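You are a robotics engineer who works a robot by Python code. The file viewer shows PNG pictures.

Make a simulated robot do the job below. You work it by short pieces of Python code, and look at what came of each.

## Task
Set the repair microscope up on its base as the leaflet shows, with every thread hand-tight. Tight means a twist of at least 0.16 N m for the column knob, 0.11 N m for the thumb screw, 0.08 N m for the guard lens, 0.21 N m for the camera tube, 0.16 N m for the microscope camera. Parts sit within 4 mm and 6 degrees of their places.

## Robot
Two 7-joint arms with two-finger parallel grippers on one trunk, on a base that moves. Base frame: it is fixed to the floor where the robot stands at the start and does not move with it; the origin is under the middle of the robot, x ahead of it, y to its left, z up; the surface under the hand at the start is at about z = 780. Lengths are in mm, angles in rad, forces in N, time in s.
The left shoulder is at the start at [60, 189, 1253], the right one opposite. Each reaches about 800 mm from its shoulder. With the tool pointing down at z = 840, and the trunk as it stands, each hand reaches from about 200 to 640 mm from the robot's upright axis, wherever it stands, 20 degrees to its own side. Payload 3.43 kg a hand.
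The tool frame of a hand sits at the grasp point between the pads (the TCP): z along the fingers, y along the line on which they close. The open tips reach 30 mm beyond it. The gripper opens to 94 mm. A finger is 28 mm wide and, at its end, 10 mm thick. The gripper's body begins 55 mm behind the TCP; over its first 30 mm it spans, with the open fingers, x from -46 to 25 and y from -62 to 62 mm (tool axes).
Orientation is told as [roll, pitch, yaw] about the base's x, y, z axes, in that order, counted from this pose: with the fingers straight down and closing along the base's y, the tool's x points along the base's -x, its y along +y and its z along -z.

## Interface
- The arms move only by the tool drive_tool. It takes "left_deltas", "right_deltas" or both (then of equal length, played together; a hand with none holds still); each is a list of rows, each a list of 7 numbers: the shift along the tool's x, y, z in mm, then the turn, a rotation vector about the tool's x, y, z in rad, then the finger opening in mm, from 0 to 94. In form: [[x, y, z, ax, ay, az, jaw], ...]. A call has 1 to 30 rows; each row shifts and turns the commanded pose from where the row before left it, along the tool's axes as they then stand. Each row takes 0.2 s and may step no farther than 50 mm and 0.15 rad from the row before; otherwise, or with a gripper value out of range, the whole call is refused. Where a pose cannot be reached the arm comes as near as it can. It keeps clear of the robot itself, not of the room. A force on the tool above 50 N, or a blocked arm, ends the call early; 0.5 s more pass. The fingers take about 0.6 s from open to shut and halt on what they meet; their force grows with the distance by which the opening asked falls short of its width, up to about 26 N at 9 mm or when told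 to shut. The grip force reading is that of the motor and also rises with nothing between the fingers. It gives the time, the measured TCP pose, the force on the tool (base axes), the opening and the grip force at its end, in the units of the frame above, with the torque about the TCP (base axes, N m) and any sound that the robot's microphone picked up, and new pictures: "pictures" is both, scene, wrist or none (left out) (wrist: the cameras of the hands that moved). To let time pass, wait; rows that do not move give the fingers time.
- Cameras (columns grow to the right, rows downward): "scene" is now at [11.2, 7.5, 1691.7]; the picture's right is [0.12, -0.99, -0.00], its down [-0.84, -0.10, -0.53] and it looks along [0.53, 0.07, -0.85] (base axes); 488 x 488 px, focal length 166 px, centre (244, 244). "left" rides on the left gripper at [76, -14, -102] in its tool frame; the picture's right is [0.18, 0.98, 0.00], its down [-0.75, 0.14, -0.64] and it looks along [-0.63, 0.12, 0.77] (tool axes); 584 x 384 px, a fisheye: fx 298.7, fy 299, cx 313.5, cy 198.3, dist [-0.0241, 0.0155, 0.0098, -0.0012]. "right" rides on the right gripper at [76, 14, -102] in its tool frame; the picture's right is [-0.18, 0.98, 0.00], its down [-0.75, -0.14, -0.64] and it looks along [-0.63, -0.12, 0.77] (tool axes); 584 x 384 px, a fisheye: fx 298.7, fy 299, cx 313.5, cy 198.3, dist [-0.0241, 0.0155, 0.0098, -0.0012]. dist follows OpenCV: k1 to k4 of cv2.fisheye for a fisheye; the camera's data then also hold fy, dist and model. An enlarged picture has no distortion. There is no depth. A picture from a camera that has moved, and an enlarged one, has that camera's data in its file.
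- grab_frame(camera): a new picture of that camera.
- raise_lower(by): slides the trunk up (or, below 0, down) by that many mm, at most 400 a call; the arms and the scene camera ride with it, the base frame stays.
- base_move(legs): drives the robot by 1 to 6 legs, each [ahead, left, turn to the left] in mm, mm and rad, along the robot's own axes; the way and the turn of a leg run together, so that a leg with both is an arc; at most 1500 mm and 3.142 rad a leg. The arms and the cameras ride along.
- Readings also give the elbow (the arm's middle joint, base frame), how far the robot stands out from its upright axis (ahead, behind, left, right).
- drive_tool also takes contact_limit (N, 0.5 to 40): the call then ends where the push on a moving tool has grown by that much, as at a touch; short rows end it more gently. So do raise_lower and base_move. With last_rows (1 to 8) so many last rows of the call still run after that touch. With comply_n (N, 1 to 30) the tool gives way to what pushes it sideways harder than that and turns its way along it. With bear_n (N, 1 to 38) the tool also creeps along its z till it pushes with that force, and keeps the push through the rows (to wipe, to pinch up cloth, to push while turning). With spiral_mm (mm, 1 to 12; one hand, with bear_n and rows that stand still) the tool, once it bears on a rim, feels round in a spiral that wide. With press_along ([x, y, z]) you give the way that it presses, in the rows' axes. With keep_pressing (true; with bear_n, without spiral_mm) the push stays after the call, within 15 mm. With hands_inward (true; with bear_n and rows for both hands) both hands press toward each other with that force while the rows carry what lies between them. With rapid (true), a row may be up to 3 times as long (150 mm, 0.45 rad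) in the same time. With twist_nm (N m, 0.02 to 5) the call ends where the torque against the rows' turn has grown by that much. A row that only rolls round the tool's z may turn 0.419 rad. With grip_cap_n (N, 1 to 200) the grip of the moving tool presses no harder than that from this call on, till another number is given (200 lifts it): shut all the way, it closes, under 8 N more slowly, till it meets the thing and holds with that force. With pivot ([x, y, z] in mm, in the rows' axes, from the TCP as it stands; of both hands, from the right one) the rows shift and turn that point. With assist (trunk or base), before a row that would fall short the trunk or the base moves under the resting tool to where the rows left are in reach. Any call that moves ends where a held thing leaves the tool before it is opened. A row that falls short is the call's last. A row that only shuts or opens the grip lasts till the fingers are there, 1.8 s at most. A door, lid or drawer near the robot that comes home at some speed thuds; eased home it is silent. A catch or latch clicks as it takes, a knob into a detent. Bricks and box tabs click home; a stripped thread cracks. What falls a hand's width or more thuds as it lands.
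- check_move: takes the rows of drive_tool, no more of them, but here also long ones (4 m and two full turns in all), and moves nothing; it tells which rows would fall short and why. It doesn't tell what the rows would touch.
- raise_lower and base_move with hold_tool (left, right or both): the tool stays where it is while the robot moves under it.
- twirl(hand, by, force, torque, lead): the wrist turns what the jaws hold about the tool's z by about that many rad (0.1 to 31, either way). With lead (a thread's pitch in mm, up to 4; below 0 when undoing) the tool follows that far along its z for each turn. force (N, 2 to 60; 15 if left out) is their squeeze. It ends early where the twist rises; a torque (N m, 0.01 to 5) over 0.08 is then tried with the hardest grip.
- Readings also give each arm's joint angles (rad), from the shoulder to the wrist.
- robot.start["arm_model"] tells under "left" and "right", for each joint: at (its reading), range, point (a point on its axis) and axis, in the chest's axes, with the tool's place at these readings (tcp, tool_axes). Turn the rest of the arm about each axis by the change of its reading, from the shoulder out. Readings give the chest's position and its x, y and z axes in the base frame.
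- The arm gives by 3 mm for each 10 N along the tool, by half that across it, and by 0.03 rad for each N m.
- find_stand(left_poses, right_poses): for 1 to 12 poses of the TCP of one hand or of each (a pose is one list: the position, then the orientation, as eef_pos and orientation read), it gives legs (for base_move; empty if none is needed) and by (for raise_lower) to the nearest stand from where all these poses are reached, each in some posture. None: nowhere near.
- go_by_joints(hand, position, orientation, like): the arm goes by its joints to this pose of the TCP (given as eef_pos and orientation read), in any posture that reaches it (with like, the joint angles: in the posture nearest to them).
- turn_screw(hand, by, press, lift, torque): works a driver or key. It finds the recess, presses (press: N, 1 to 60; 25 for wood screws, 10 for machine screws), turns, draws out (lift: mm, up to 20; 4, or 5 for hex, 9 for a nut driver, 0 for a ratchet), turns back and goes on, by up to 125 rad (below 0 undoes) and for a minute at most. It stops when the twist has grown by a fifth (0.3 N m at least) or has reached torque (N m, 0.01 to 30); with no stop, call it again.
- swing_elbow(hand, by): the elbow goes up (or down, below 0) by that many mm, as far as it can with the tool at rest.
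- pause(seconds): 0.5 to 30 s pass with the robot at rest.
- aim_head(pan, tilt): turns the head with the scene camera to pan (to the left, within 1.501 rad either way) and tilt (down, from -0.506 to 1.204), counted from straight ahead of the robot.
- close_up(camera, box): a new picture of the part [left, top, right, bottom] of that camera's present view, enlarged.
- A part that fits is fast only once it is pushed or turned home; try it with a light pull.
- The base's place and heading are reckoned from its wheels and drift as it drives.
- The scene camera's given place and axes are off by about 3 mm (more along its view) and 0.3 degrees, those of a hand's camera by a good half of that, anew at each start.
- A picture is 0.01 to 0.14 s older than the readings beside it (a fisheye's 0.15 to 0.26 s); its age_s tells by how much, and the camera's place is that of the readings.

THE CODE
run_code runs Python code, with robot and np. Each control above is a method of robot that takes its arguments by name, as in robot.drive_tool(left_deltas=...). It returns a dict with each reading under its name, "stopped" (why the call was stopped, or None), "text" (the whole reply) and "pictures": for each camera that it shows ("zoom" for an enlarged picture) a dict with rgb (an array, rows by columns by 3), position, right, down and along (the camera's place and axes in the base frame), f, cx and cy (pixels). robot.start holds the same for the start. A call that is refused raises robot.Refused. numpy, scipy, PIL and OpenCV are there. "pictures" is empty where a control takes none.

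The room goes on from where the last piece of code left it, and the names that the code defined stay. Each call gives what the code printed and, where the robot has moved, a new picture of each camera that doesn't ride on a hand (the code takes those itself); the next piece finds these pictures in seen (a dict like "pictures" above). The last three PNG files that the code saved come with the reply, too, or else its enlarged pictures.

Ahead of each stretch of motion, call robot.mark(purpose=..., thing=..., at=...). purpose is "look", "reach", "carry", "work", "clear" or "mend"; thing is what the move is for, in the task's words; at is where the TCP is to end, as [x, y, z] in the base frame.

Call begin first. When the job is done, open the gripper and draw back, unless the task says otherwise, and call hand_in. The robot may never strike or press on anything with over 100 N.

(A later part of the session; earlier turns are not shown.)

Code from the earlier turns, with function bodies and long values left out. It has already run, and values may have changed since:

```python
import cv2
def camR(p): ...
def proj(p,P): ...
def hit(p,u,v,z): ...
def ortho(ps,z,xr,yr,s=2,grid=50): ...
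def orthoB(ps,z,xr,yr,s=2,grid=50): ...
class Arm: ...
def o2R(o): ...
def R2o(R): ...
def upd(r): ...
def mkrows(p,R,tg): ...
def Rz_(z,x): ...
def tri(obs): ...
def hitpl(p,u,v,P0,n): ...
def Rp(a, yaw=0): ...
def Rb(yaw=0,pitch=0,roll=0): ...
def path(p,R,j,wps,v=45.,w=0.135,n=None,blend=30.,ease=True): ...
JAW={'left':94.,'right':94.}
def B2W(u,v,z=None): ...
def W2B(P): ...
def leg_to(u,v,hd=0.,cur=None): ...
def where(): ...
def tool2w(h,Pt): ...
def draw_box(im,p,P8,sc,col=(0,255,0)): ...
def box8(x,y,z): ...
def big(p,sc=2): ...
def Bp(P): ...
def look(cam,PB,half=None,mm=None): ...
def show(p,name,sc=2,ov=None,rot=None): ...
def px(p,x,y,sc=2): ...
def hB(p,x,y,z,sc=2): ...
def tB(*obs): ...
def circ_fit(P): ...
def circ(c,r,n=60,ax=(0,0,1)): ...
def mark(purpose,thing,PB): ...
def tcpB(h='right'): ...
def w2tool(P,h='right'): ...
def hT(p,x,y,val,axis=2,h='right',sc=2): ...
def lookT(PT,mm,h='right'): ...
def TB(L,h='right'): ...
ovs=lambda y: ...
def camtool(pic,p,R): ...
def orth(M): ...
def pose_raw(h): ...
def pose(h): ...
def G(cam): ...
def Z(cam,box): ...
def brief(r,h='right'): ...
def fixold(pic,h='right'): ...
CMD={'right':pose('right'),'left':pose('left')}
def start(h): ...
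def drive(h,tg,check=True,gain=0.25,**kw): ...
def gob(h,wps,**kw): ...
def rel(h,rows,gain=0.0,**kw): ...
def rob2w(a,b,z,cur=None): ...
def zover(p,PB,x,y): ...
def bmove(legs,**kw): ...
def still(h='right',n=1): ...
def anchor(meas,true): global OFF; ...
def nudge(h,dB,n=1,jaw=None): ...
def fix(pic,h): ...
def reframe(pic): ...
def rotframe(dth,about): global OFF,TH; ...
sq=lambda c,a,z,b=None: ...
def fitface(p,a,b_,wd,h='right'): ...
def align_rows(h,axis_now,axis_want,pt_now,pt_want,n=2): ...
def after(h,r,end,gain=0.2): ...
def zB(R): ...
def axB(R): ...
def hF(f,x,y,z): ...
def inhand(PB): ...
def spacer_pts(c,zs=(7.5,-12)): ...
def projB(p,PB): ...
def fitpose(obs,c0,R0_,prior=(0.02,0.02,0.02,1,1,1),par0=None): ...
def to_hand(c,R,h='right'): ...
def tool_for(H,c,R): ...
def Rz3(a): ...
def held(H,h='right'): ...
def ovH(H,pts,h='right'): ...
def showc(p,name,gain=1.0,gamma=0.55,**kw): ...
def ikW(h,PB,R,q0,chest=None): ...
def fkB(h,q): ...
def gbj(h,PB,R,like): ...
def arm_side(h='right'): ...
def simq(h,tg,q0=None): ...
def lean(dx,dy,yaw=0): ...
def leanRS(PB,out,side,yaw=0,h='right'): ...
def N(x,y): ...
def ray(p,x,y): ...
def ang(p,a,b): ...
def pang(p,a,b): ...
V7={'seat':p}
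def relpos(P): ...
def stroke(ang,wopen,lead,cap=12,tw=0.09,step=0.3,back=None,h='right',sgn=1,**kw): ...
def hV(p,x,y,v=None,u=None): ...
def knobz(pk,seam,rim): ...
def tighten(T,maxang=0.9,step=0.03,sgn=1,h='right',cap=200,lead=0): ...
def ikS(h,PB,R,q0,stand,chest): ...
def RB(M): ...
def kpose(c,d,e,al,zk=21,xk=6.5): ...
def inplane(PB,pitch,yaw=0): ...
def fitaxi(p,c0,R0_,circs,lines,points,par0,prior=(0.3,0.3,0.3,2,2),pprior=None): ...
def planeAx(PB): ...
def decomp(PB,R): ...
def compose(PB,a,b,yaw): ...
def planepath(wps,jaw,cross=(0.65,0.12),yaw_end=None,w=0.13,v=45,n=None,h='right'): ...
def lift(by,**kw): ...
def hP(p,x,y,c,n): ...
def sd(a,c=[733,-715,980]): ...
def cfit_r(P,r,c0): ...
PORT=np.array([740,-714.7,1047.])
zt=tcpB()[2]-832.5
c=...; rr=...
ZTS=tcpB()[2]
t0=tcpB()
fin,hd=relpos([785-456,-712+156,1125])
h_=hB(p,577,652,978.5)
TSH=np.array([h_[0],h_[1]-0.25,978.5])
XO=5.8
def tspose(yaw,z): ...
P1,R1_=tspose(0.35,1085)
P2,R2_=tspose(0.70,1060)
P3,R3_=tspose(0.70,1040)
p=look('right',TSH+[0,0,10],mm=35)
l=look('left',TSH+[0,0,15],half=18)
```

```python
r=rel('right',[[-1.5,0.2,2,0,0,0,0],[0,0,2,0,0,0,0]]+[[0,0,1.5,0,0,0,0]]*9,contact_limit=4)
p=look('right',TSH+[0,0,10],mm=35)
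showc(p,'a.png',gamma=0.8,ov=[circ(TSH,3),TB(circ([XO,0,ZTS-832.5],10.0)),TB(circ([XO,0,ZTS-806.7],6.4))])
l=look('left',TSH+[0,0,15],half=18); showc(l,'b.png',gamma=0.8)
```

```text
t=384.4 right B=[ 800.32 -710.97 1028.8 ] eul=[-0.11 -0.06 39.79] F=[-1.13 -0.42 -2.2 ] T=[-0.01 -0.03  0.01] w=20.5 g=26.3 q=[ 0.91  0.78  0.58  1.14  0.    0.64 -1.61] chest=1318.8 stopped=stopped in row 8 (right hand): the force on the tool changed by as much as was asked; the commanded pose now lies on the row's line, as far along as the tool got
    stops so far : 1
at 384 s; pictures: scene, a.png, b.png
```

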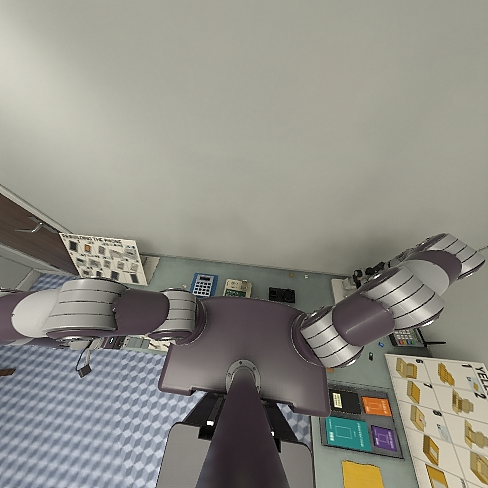

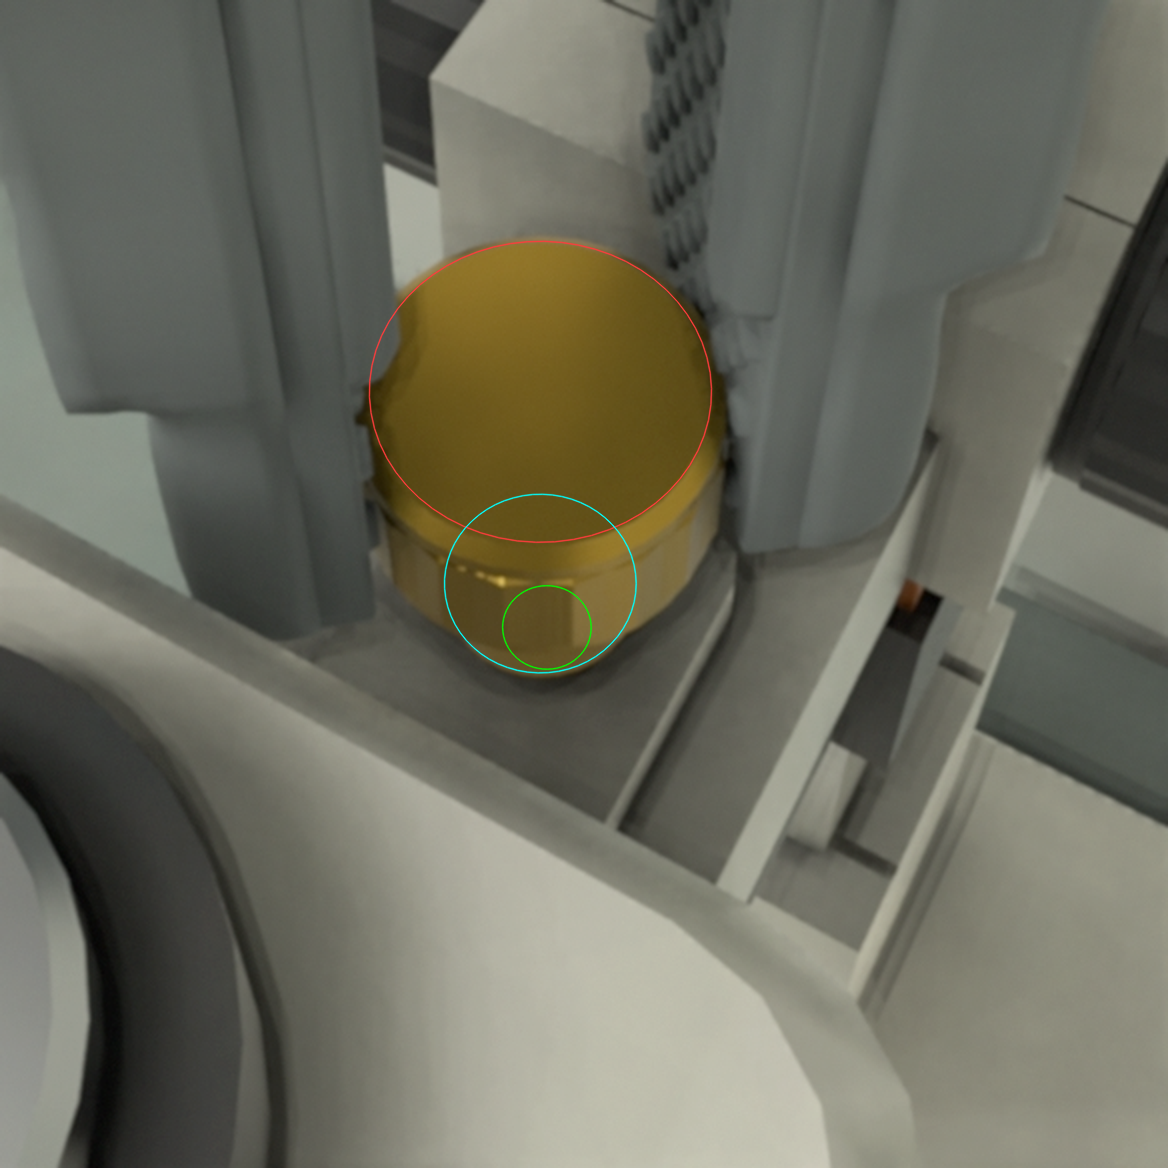

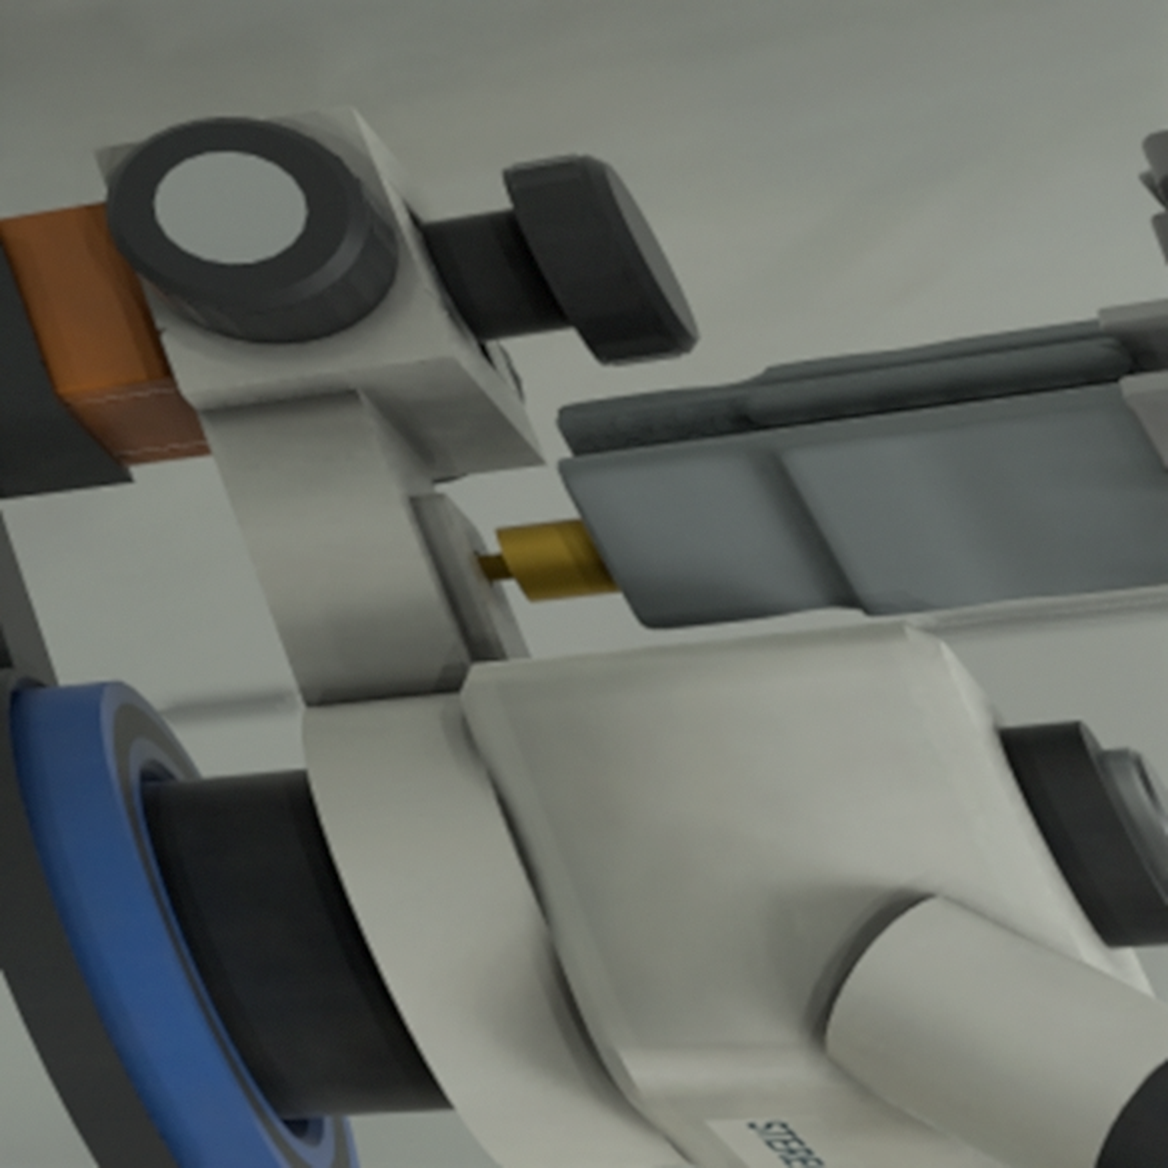

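```python
def prow(th,jaw,piv,dz=0.):
    c,s_=np.cos(th),np.sin(th); x,y=piv
    return [float(x-(c*x-s_*y)),float(y-(s_*x+c*y)),float(dz),0,0,float(th),float(jaw)]
mark('work','thumb screw',[800,-715,1024])
r=rel('right',[[0,0,0,0,0,0,0]]*2+[prow(0.14,0,(XO,0))]*10,bear_n=4,twist_nm=0.08)
l=look('left',TSH+[0,0,15],half=18); showc(l,'b.png',gamma=0.8)
p=lookT([XO,0,30],35); showc(p,'a.png',gamma=0.8,ov=[TB(circ([XO,0,ZTS-832.5],10.0))])
```

```text
t=387.2 right B=[ 801.07 -719.3  1028.4 ] eul=[  0.    -0.11 -39.85] F=[-2.05 -3.39  3.8 ] T=[ 0.01 -0.03  0.06] w=20.5 g=26.3 q=[ 0.92  0.81  0.56  1.12  0.    0.65 -0.23] chest=1319.3 stopped=None
    stops so far : 1
at 387 s; pictures: scene, b.png, a.png
```

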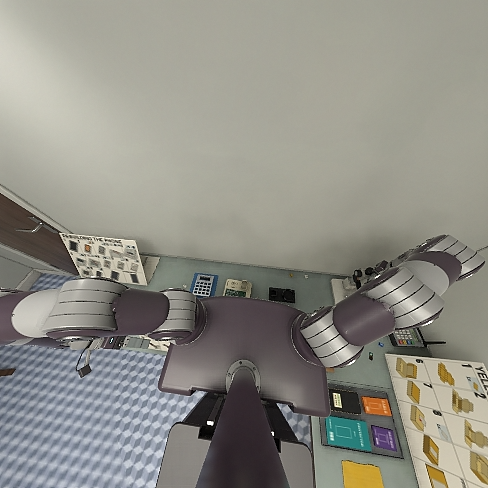

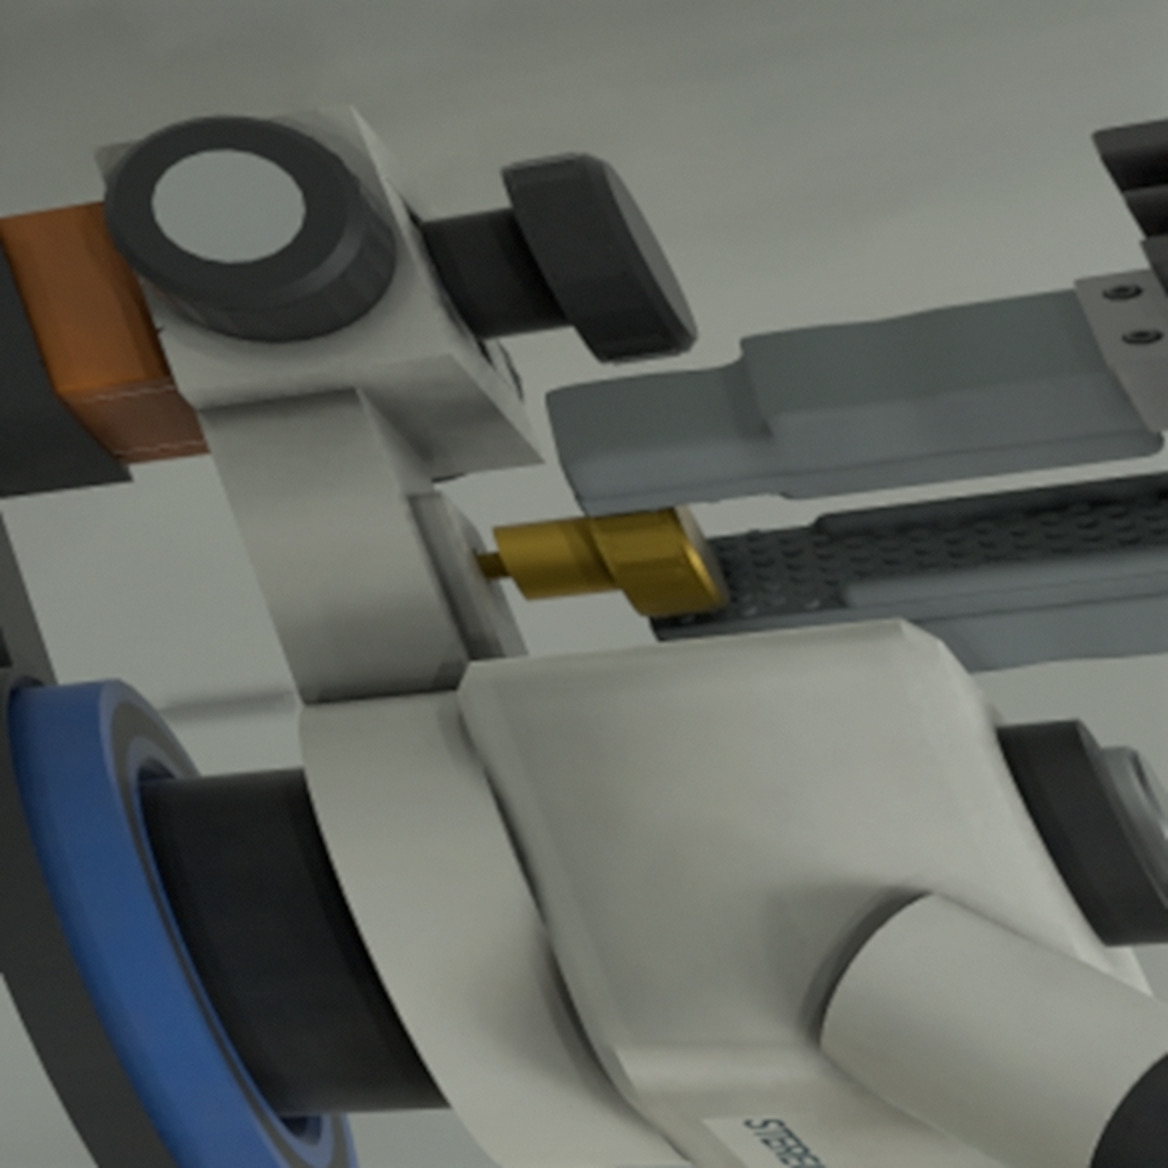

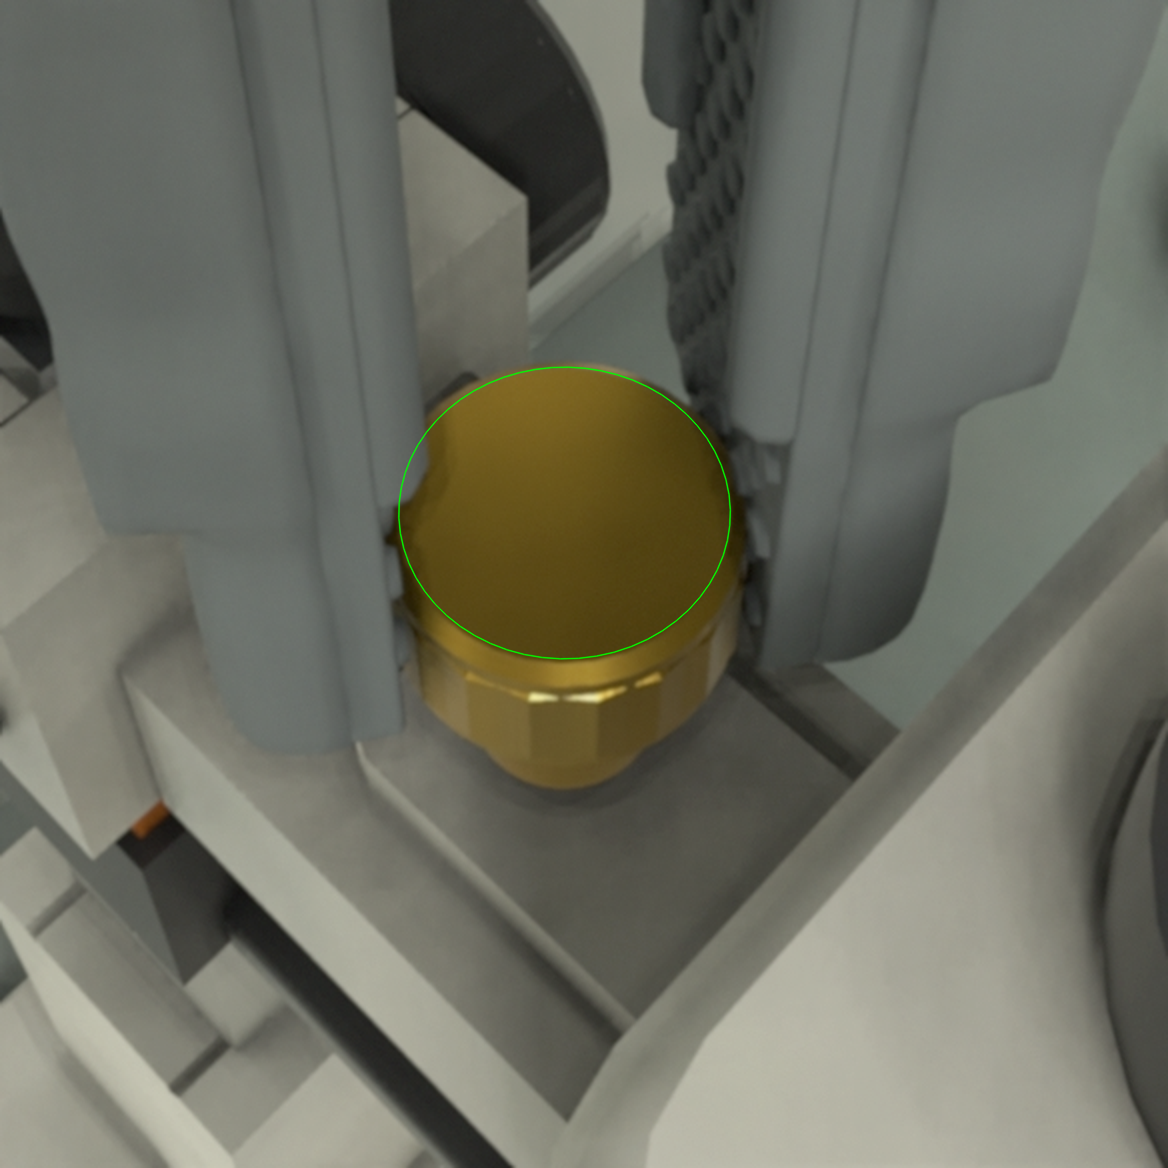

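```python
def pstroke(ang,wopen,lead,piv,cap=10,tw=0.07,back=None,pre=None,nf=5,nb=4,sgn=1):
    back=ang if back is None else back
    r0=[0,0,0,0,0,0,wopen] if pre is None else list(pre[:6])+[wopen]
    upd(robot.drive_tool(right_deltas=[r0]+[prow(-sgn*back/nb,wopen,piv)]*nb+[[0,0,0,0,0,0,wopen],[0,0,0,0,0,0,0]],grip_cap_n=cap,rapid=True))
    r=upd(robot.drive_tool(right_deltas=[prow(sgn*ang/nf,0,piv,lead*ang/nf/6.283)]*nf,twist_nm=tw,grip_cap_n=cap,rapid=True)); JAW['right']=0; CMD['right']=pose('right'); brief(r); return r
r=rel('right',nudge('right',[-0.5,-0.8,1.2]))
r=pstroke(1.5,26,0.8,(XO,0),back=1.45)
for k in range(3):
    if r['stopped']: break
    r=pstroke(1.5,26,0.8,(XO,0))
l=look('left',TSH+[0,0,15],half=18); showc(l,'b.png',gamma=0.8)
p=lookT([XO,0,30],35); showc(p,'a.png',gamma=0.8,ov=[TB(circ([XO,0,ZTS-832.5],10.0))])
```

```text
t=387.5 right B=[ 801.04 -719.4  1028.4 ] eul=[  0.    -0.11 -39.85] F=[-2.59 -3.4   0.5 ] T=[ 0.01 -0.08  0.  ] w=20.5 g=26.3 q=[ 0.92  0.81  0.56  1.12  0.    0.65 -0.23] chest=1319.0 stopped=None
    stops so far : 1
t=391.6 right B=[ 800.49 -718.87 1027.2 ] eul=[  0.06  -0.29 -42.77] F=[ 0.44 -2.74 -0.3 ] T=[-0.03 -0.01  0.05] w=20.4 g=9.8 q=[ 0.93  0.81  0.55  1.13  0.    0.64 -0.18] chest=1319.1 stopped=None
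    stops so far : 1
t=395.5 right B=[ 801.06 -719.62 1027.4 ] eul=[ -0.06  -0.11 -43.06] F=[ 0.37 -2.39  0.9 ] T=[ 0.01 -0.05  0.06] w=21.0 g=9.0 q=[ 0.92  0.82  0.54  1.13 -0.    0.65 -0.17] chest=1319.6 stopped=None
    stops so far : 1
t=400.0 right B=[ 800.   -718.46 1027.2 ] eul=[  0.    -0.17 -42.94] F=[ 2.1  -2.63 -0.9 ] T=[-0.03 -0.12  0.04] w=21.1 g=9.5 q=[ 0.93  0.82  0.53  1.15  0.    0.64 -0.18] chest=1319.6 stopped=None
    stops so far : 1
t=403.6 right B=[ 798.8  -718.53 1027.7 ] eul=[  0.11  -0.34 -43.17] F=[ 1.54 -2.41  0.6 ] T=[ 0.06 -0.04  0.01] w=20.4 g=10.3 q=[ 0.93  0.82  0.53  1.15  0.01  0.64 -0.18] chest=1319.6 stopped=None
    stops so far : 1
at 404 s; pictures: scene, b.png, a.png
```

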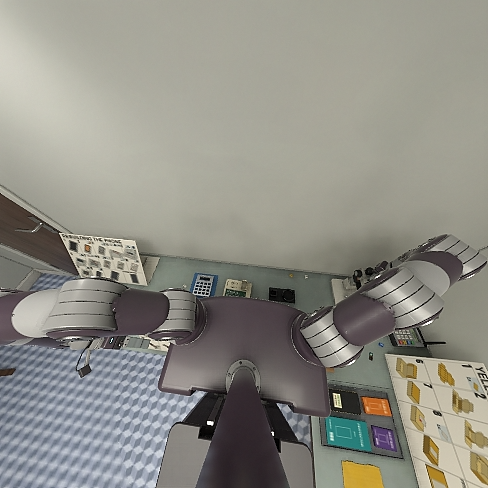

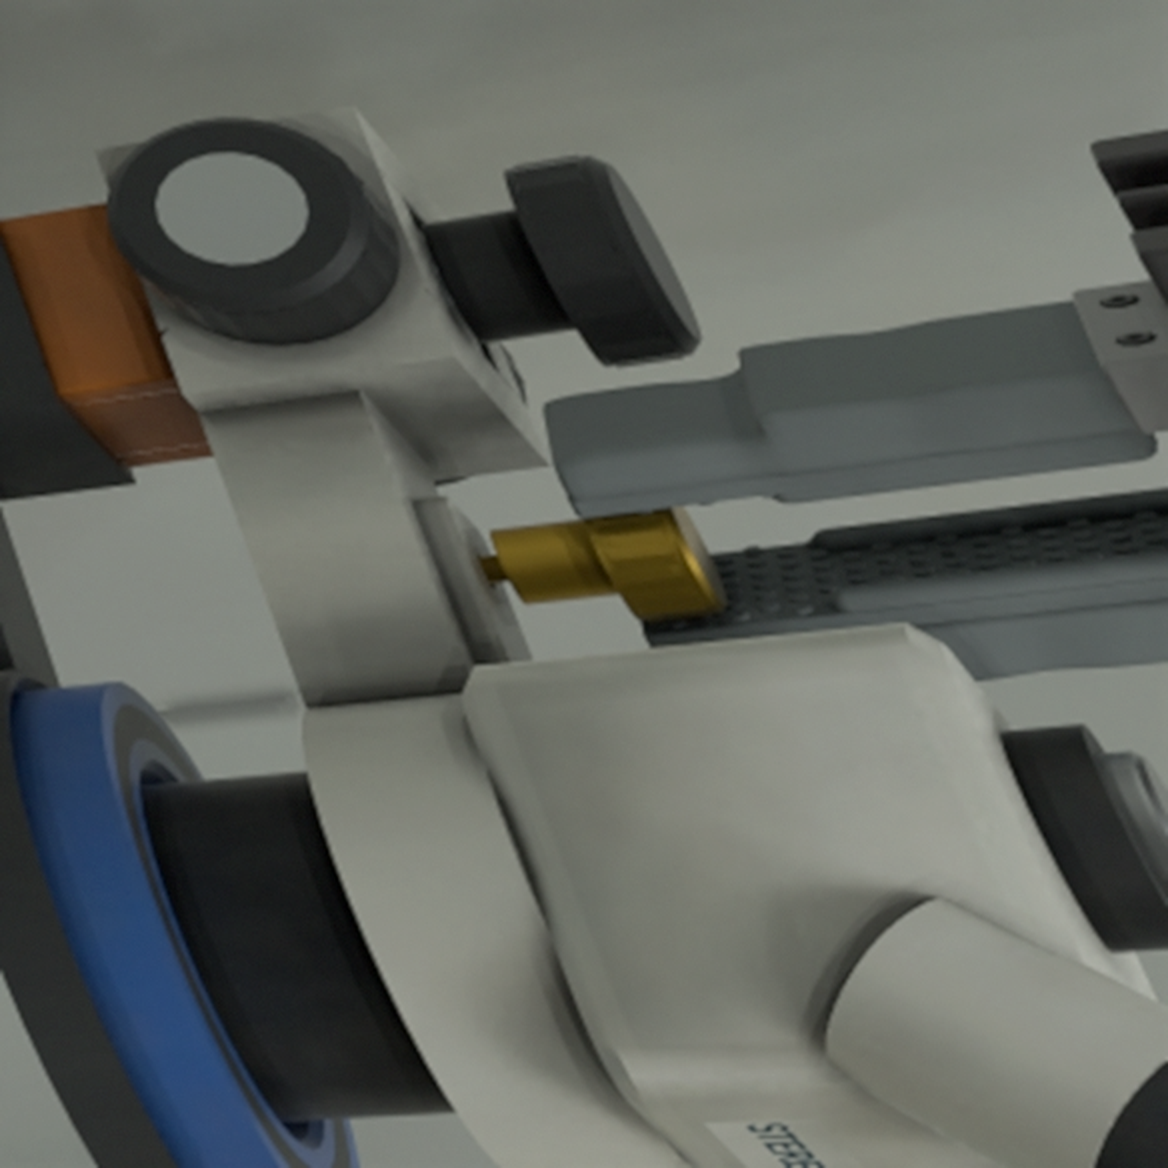

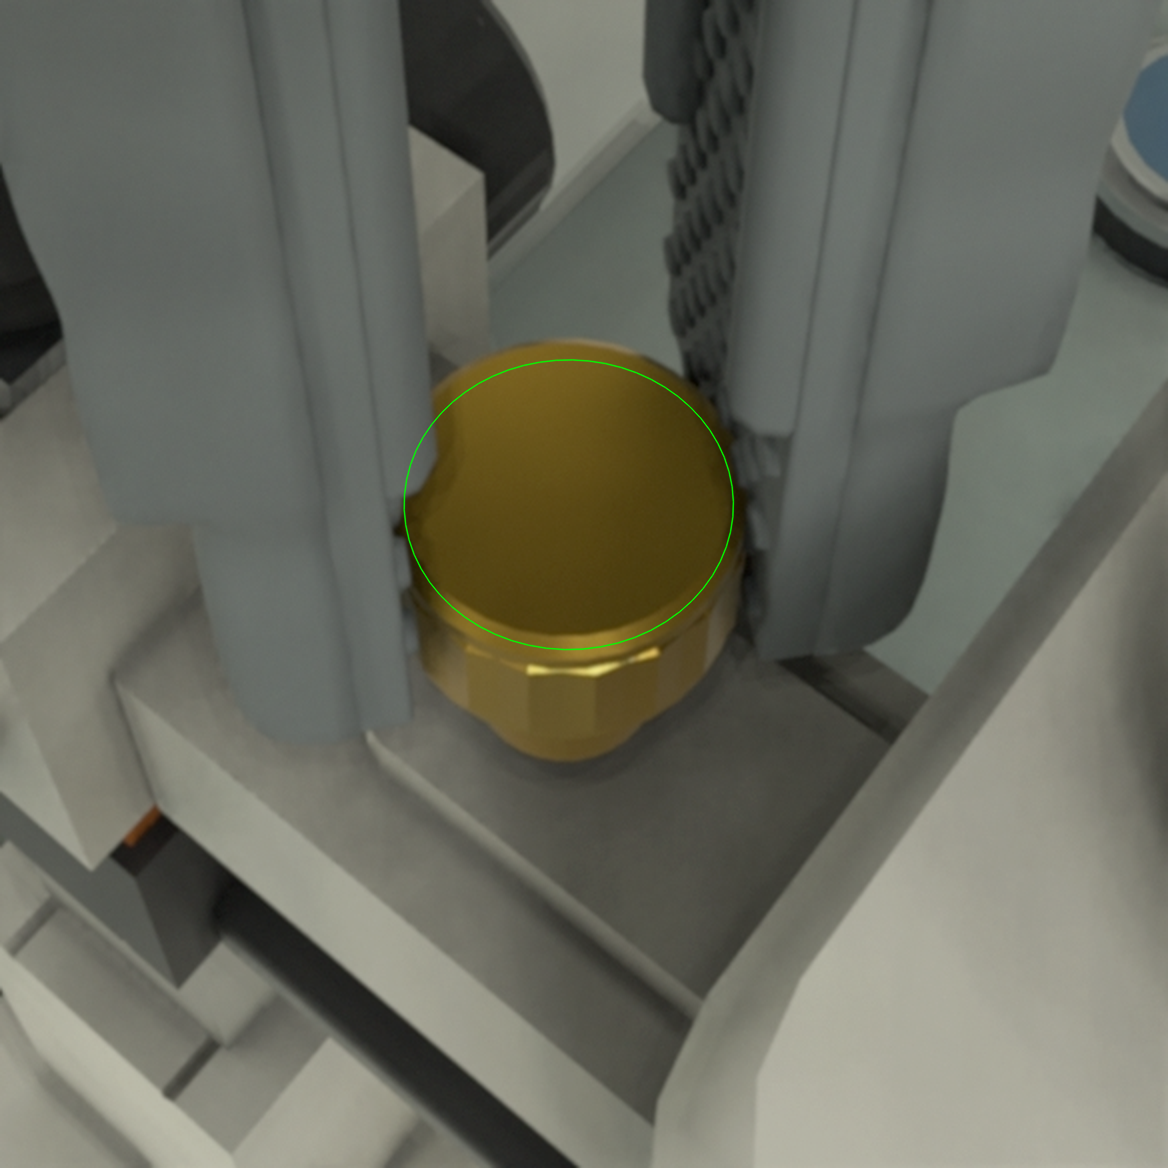

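```python
def goldx():
    p=lookT([XO,0,25],25); a=p['rgb'].astype(float); m=((a[...,0]-a[...,2])>0.45*a[...,0])&(a[...,0]>25)&(a[...,1]>0.55*a[...,0])
    m=cv2.morphologyEx(m.astype(np.uint8),cv2.MORPH_OPEN,np.ones((5,5),np.uint8)); n,lab,st,ce=cv2.connectedComponentsWithStats(m); k=1+st[1:,4].argmax()
    ys,xs=np.nonzero(lab==k); y=ys.max(); x=xs[ys>=y-1].mean()   # far rim of the top
    pp,R=pose('right'); t=w2tool(hitpl(p,x,y,pp+R[:,2]*(ZTS-831.7),R[:,2]),'right'); return float(t[0]+11.0)
print(goldx())
for k in range(7):
    e=goldx()-XO; e=np.clip(e,-1.5,1.5); 
    r=pstroke(1.5,26,1.0,(XO,0),pre=[0.8*e if abs(e)>0.6 else 0,0,0,0,0,0]); print('   off',round(e,2))
    if r['stopped']: break
l=look('left',TSH+[0,0,15],half=18); showc(l,'b.png',gamma=0.8)
p=lookT([XO,0,30],35); showc(p,'a.png',gamma=0.8,ov=[TB(circ([XO,0,ZTS-832.5],10.0))])
```

```text
5.125957242330309
t=407.5 right B=[ 798.34 -718.89 1027.1 ] eul=[  0.29   0.   -43.17] F=[-0.26  1.28 -0.2 ] T=[ 0.08 -0.01 -0.01] w=21.0 g=9.6 q=[ 0.93  0.82  0.52  1.16  0.01  0.64 -0.18] chest=1318.0 stopped=None
    stops so far : 1
   off -0.67
t=411.7 right B=[ 798.36 -719.12 1028.1 ] eul=[  0.06  -0.23 -42.94] F=[1.8  1.34 1.8 ] T=[ 0.07 -0.05  0.04] w=20.7 g=9.2 q=[ 0.93  0.83  0.51  1.16  0.01  0.64 -0.18] chest=1318.8 stopped=None
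    stops so far : 1
   off -0.97
t=415.0 right B=[ 798.93 -719.02 1026.9 ] eul=[  0.11  -0.11 -42.89] F=[ 0.39 -1.76  1.4 ] T=[-0.04 -0.02  0.05] w=20.5 g=9.4 q=[ 0.93  0.83  0.51  1.16  0.    0.64 -0.18] chest=1318.8 stopped=None
    stops so far : 1
   off 0.18
t=419.7 right B=[ 800.05 -720.3  1026.8 ] eul=[  0.29  -0.06 -43.23] F=[ 0.27  1.82 -0.5 ] T=[0.04 0.   0.01] w=21.2 g=8.8 q=[ 0.93  0.83  0.5   1.16  0.01  0.64 -0.18] chest=1320.2 stopped=None
    stops so far : 1
   off -0.3
t=423.3 right B=[ 800.68 -718.94 1027.7 ] eul=[ -0.06  -0.34 -43.  ] F=[-0.27  0.42  0.3 ] T=[ 0.04 -0.01  0.04] w=20.6 g=9.3 q=[ 0.93  0.83  0.5   1.17  0.    0.63 -0.18] chest=1320.2 stopped=None
    stops so far : 1
   off -0.73
t=426.7 right B=[ 797.36 -718.94 1027.  ] eul=[  0.11   0.11 -43.17] F=[-0.48  2.65  1.  ] T=[ 0.1  -0.06  0.02] w=20.9 g=9.4 q=[ 0.93  0.84  0.5   1.16  0.    0.64 -0.18] chest=1318.6 stopped=None
    stops so far : 1
   off 0.56
t=430.8 right B=[ 798.42 -719.25 1027.7 ] eul=[  0.29   0.11 -43.  ] F=[0.07 0.19 1.8 ] T=[ 0.07 -0.01  0.05] w=20.6 g=9.8 q=[ 0.93  0.84  0.49  1.16  0.01  0.65 -0.18] chest=1318.6 stopped=None
    stops so far : 1
   off -0.5
at 431 s; pictures: scene, b.png, a.png
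```

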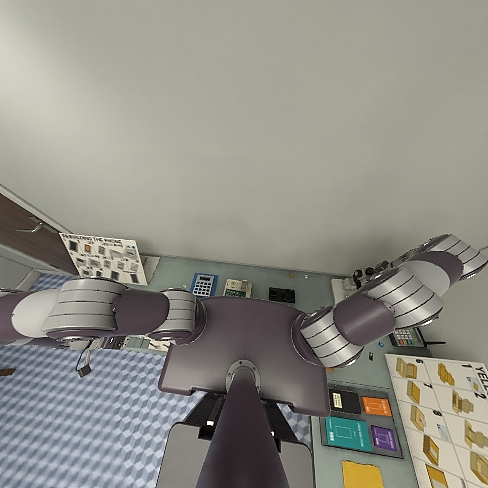

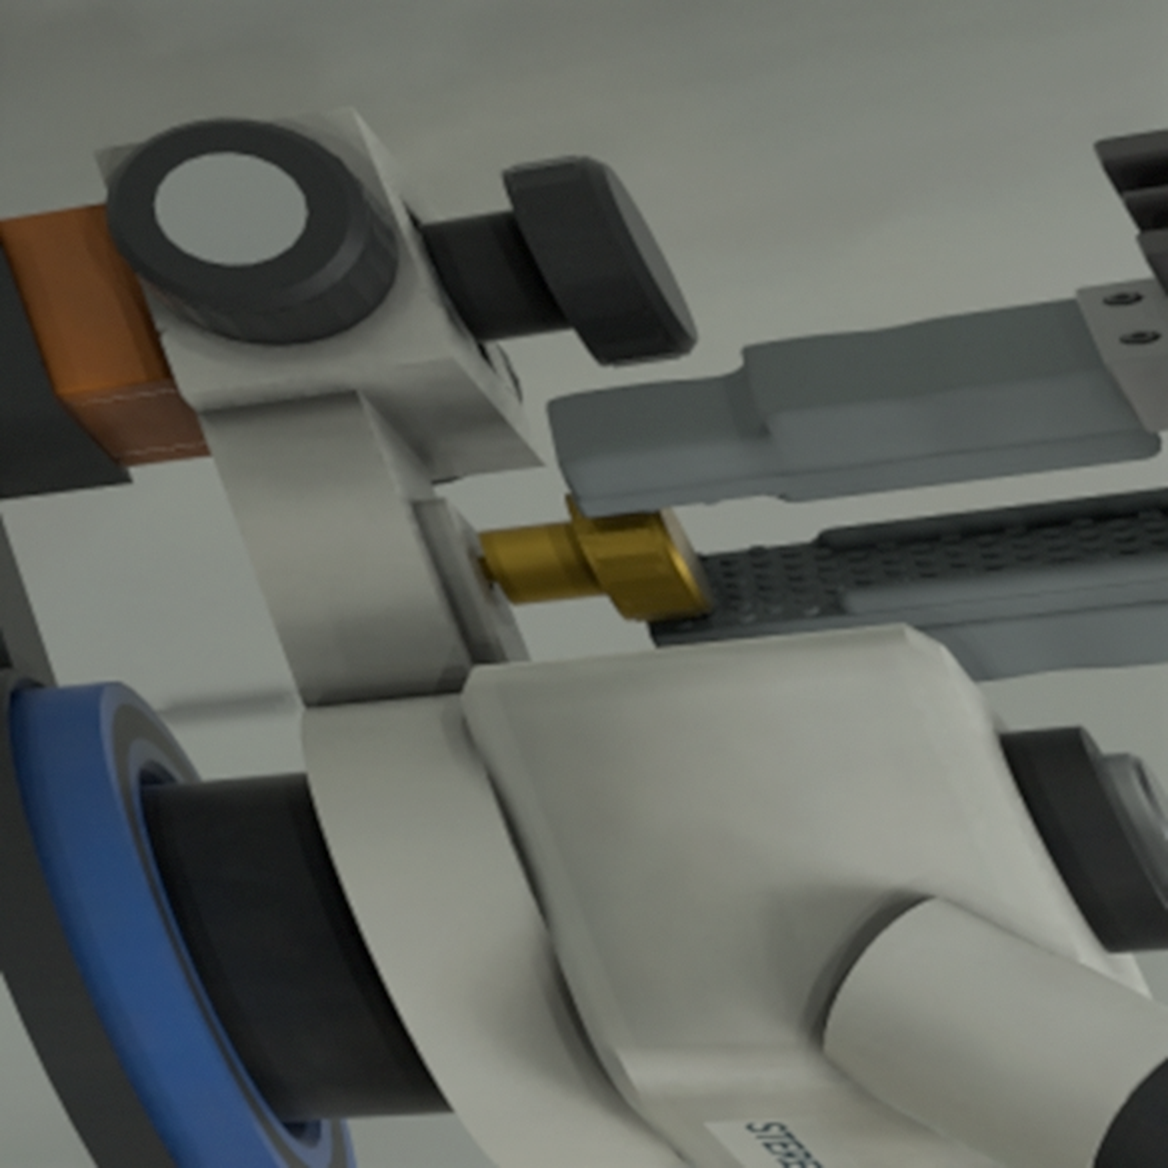

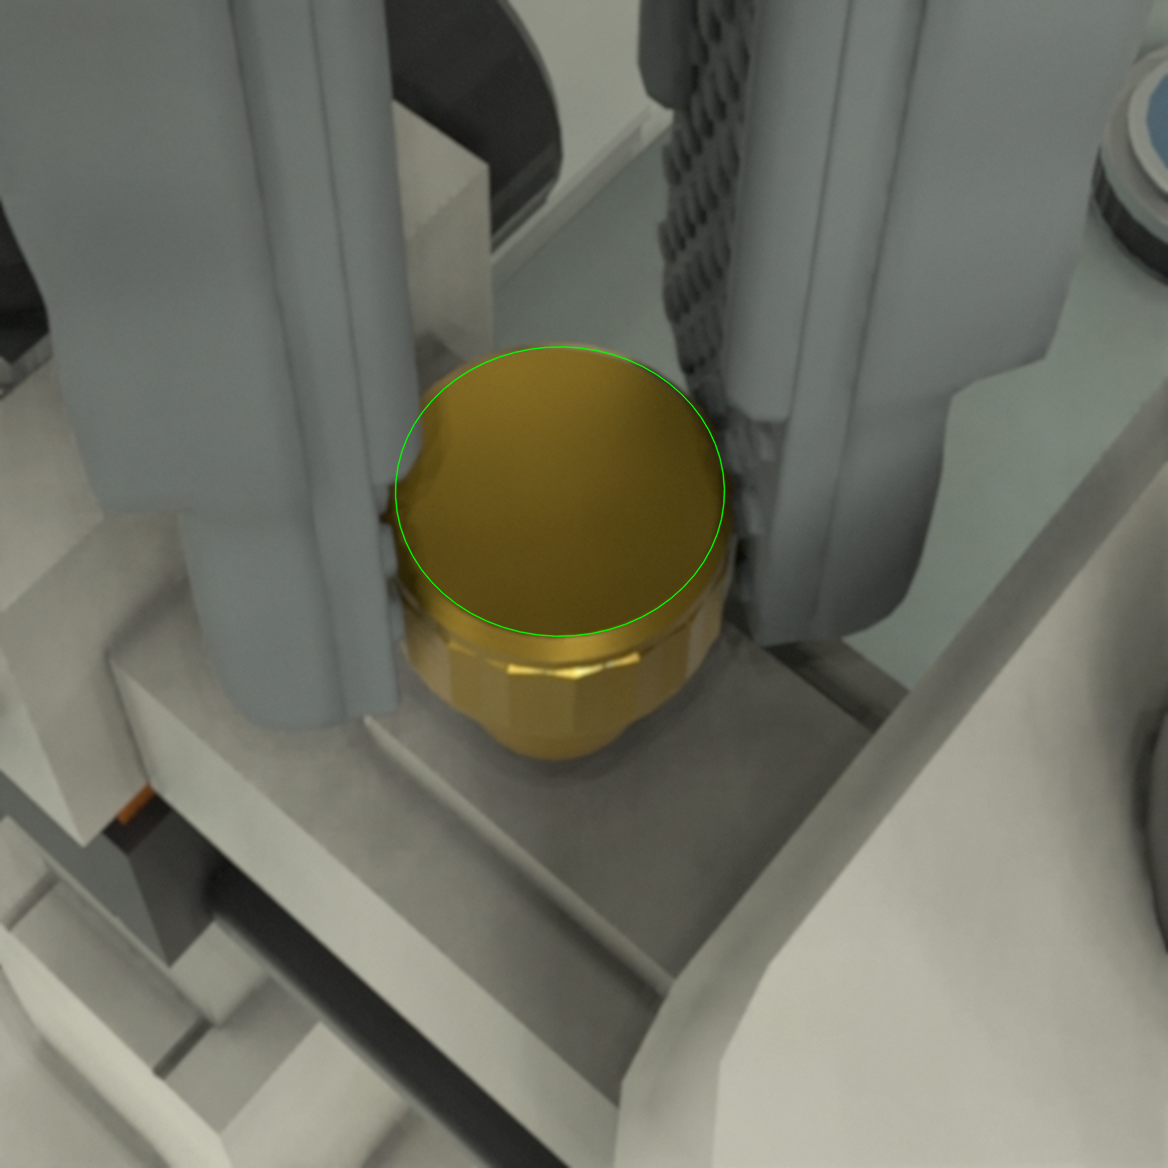

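```python
for k in range(9):
    e=np.clip(goldx()-XO,-1.5,1.5) if k else 0
    r=pstroke(1.5,26,1.0,(XO,0),pre=[0.8*e if abs(e)>0.9 else 0,0,1.8 if k==0 else 0,0,0,0],nf=5 if k<3 else 6); print('   off',round(e,2))
    if r['stopped']: break
l=look('left',TSH+[0,0,15],half=18); showc(l,'b.png',gamma=0.8)
p=lookT([XO,0,30],35); showc(p,'a.png',gamma=0.8,ov=[TB(circ([XO,0,ZTS-832.5],10.0))])
```

```text
t=434.3 right B=[ 797.71 -718.86 1027.  ] eul=[  0.29   0.23 -43.  ] F=[0.72 1.87 0.9 ] T=[ 0.07 -0.03 -0.01] w=20.4 g=9.5 q=[ 0.93  0.82  0.53  1.14  0.01  0.66 -0.19] chest=1314.1 stopped=None
    stops so far : 1
   off 0
t=438.1 right B=[ 799.19 -719.76 1026.9 ] eul=[  0.06  -0.11 -43.12] F=[-1.17  1.41  0.7 ] T=[ 0.1   0.01 -0.01] w=21.2 g=9.1 q=[ 0.93  0.82  0.52  1.15  0.01  0.65 -0.18] chest=1314.1 stopped=None
    stops so far : 1
   off -1.08
t=441.4 right B=[ 798.7  -719.89 1024.9 ] eul=[ -0.06   0.06 -43.  ] F=[-0.16  2.1  -0.8 ] T=[ 0.11 -0.02  0.  ] w=20.6 g=10.0 q=[ 0.93  0.83  0.52  1.15  0.    0.65 -0.18] chest=1314.1 stopped=None
    stops so far : 1
   off -0.79
t=445.5 right B=[ 799.51 -720.31 1024.8 ] eul=[  0.17   0.   -43.12] F=[0.91 3.19 0.7 ] T=[ 0.18 -0.06 -0.01] w=21.0 g=8.7 q=[ 0.93  0.83  0.51  1.15  0.    0.65 -0.18] chest=1315.4 stopped=None
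    stops so far : 1
   off -0.86
t=448.9 right B=[ 798.88 -720.28 1026.4 ] eul=[  0.17   0.17 -42.77] F=[-2.81  3.55  0.7 ] T=[ 0.18 -0.01  0.02] w=21.1 g=10.4 q=[ 0.93  0.83  0.5   1.15  0.    0.65 -0.18] chest=1316.4 stopped=None
    stops so far : 1
   off -1.29
t=453.5 right B=[ 798.15 -718.82 1026.4 ] eul=[  0.17   0.11 -42.43] F=[-2.84  4.31  1.  ] T=[ 0.19 -0.01  0.01] w=20.0 g=9.7 q=[ 0.93  0.83  0.5   1.16  0.    0.65 -0.19] chest=1313.7 stopped=None
    stops so far : 1
   off -1.1
t=458.4 right B=[ 798.7  -719.35 1026.5 ] eul=[ -0.     0.23 -42.2 ] F=[-3.    3.62 -0.6 ] T=[ 0.12 -0.02  0.03] w=20.4 g=9.1 q=[ 0.93  0.84  0.5   1.16 -0.    0.66 -0.19] chest=1313.7 stopped=None
    stops so far : 1
   off -1.08
t=461.9 right B=[ 798.09 -719.55 1025.5 ] eul=[  0.06   0.4  -42.2 ] F=[-0.75  4.47 -0.6 ] T=[0.14 0.01 0.02] w=20.6 g=8.0 q=[ 0.93  0.84  0.49  1.16  0.    0.66 -0.19] chest=1313.7 stopped=None
    stops so far : 1
   off -0.11
t=467.5 right B=[ 797.53 -719.87 1026.7 ] eul=[  0.17   0.34 -42.14] F=[-2.36  4.44  0.1 ] T=[0.11 0.02 0.02] w=20.5 g=9.0 q=[ 0.93  0.84  0.49  1.16  0.01  0.66 -0.2 ] chest=1315.3 stopped=None
    stops so far : 1
   off -0.17
at 467 s; pictures: scene, b.png, a.png
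```

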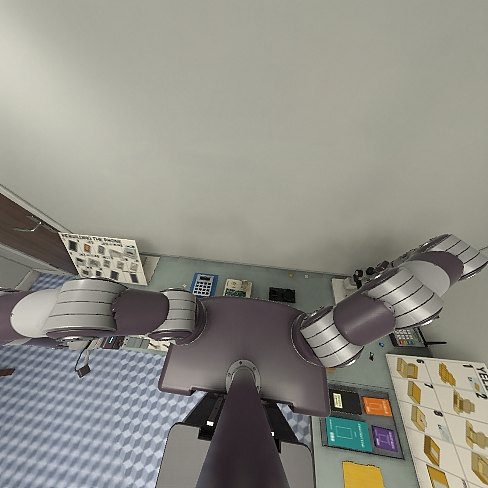

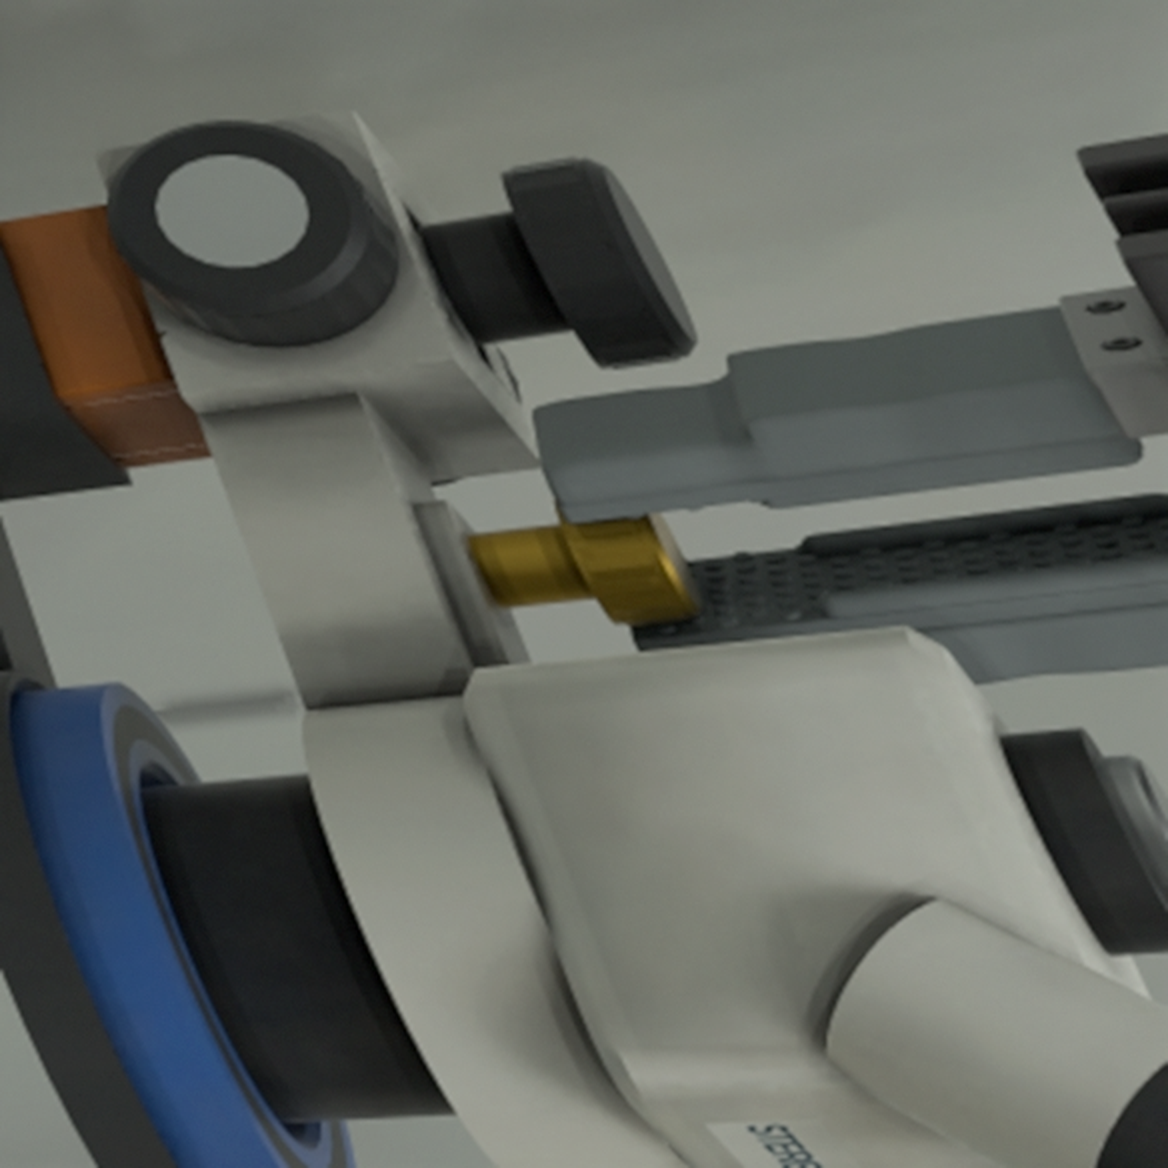

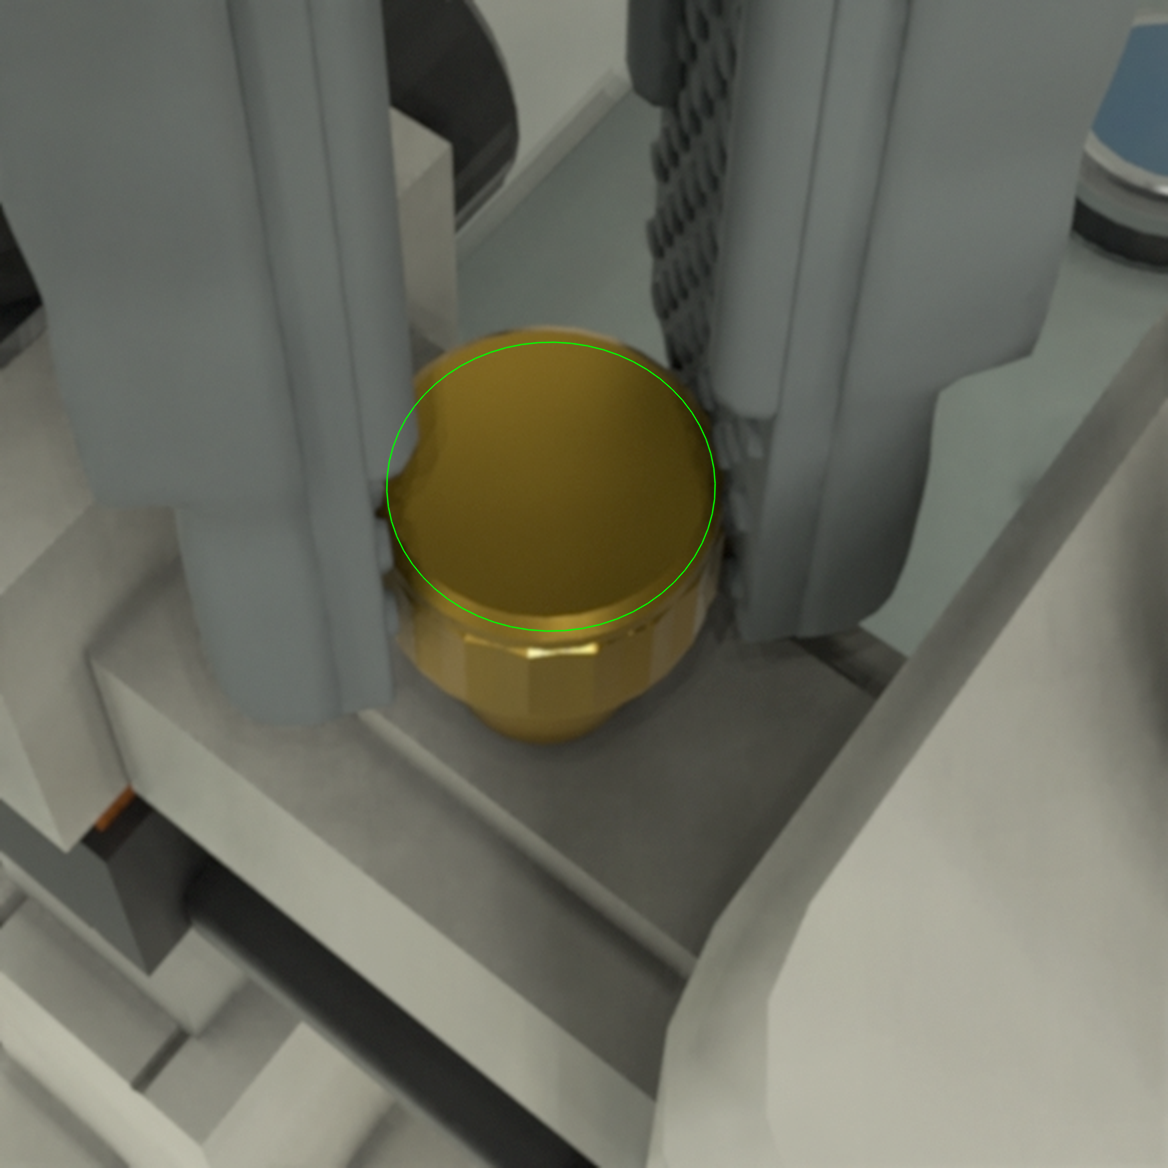

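```python
for k in range(2):
    r=pstroke(1.5,26,0.9,(5.0,0),pre=[0.4 if k==0 else 0,0,0,0,0,0],nf=10,cap=14,tw=0.08)
    l=look('left',TSH+[0,0,15],half=18); showc(l,'b.png' if k else 'c.png',gamma=0.8)
    if r['stopped']: break
p=lookT([XO,0,30],35); showc(p,'a.png',gamma=0.8,ov=[TB(circ([XO,0,ZTS-832.5],10.0))])
```

```text
t=471.8 right B=[ 798.74 -717.01 1027.1 ] eul=[ 0.23  0.11 -8.97] F=[0.57 0.64 0.2 ] T=[ 0.04  0.   -0.01] w=20.6 g=11.6 q=[ 0.92  0.83  0.5   1.18  0.    0.64 -0.77] chest=1315.1 stopped=stopped in row 8 (right hand): the torque grew by the amount asked; the commanded pose is now the measured one
    stops so far : 1
at 472 s; pictures: scene, c.png, a.png
```

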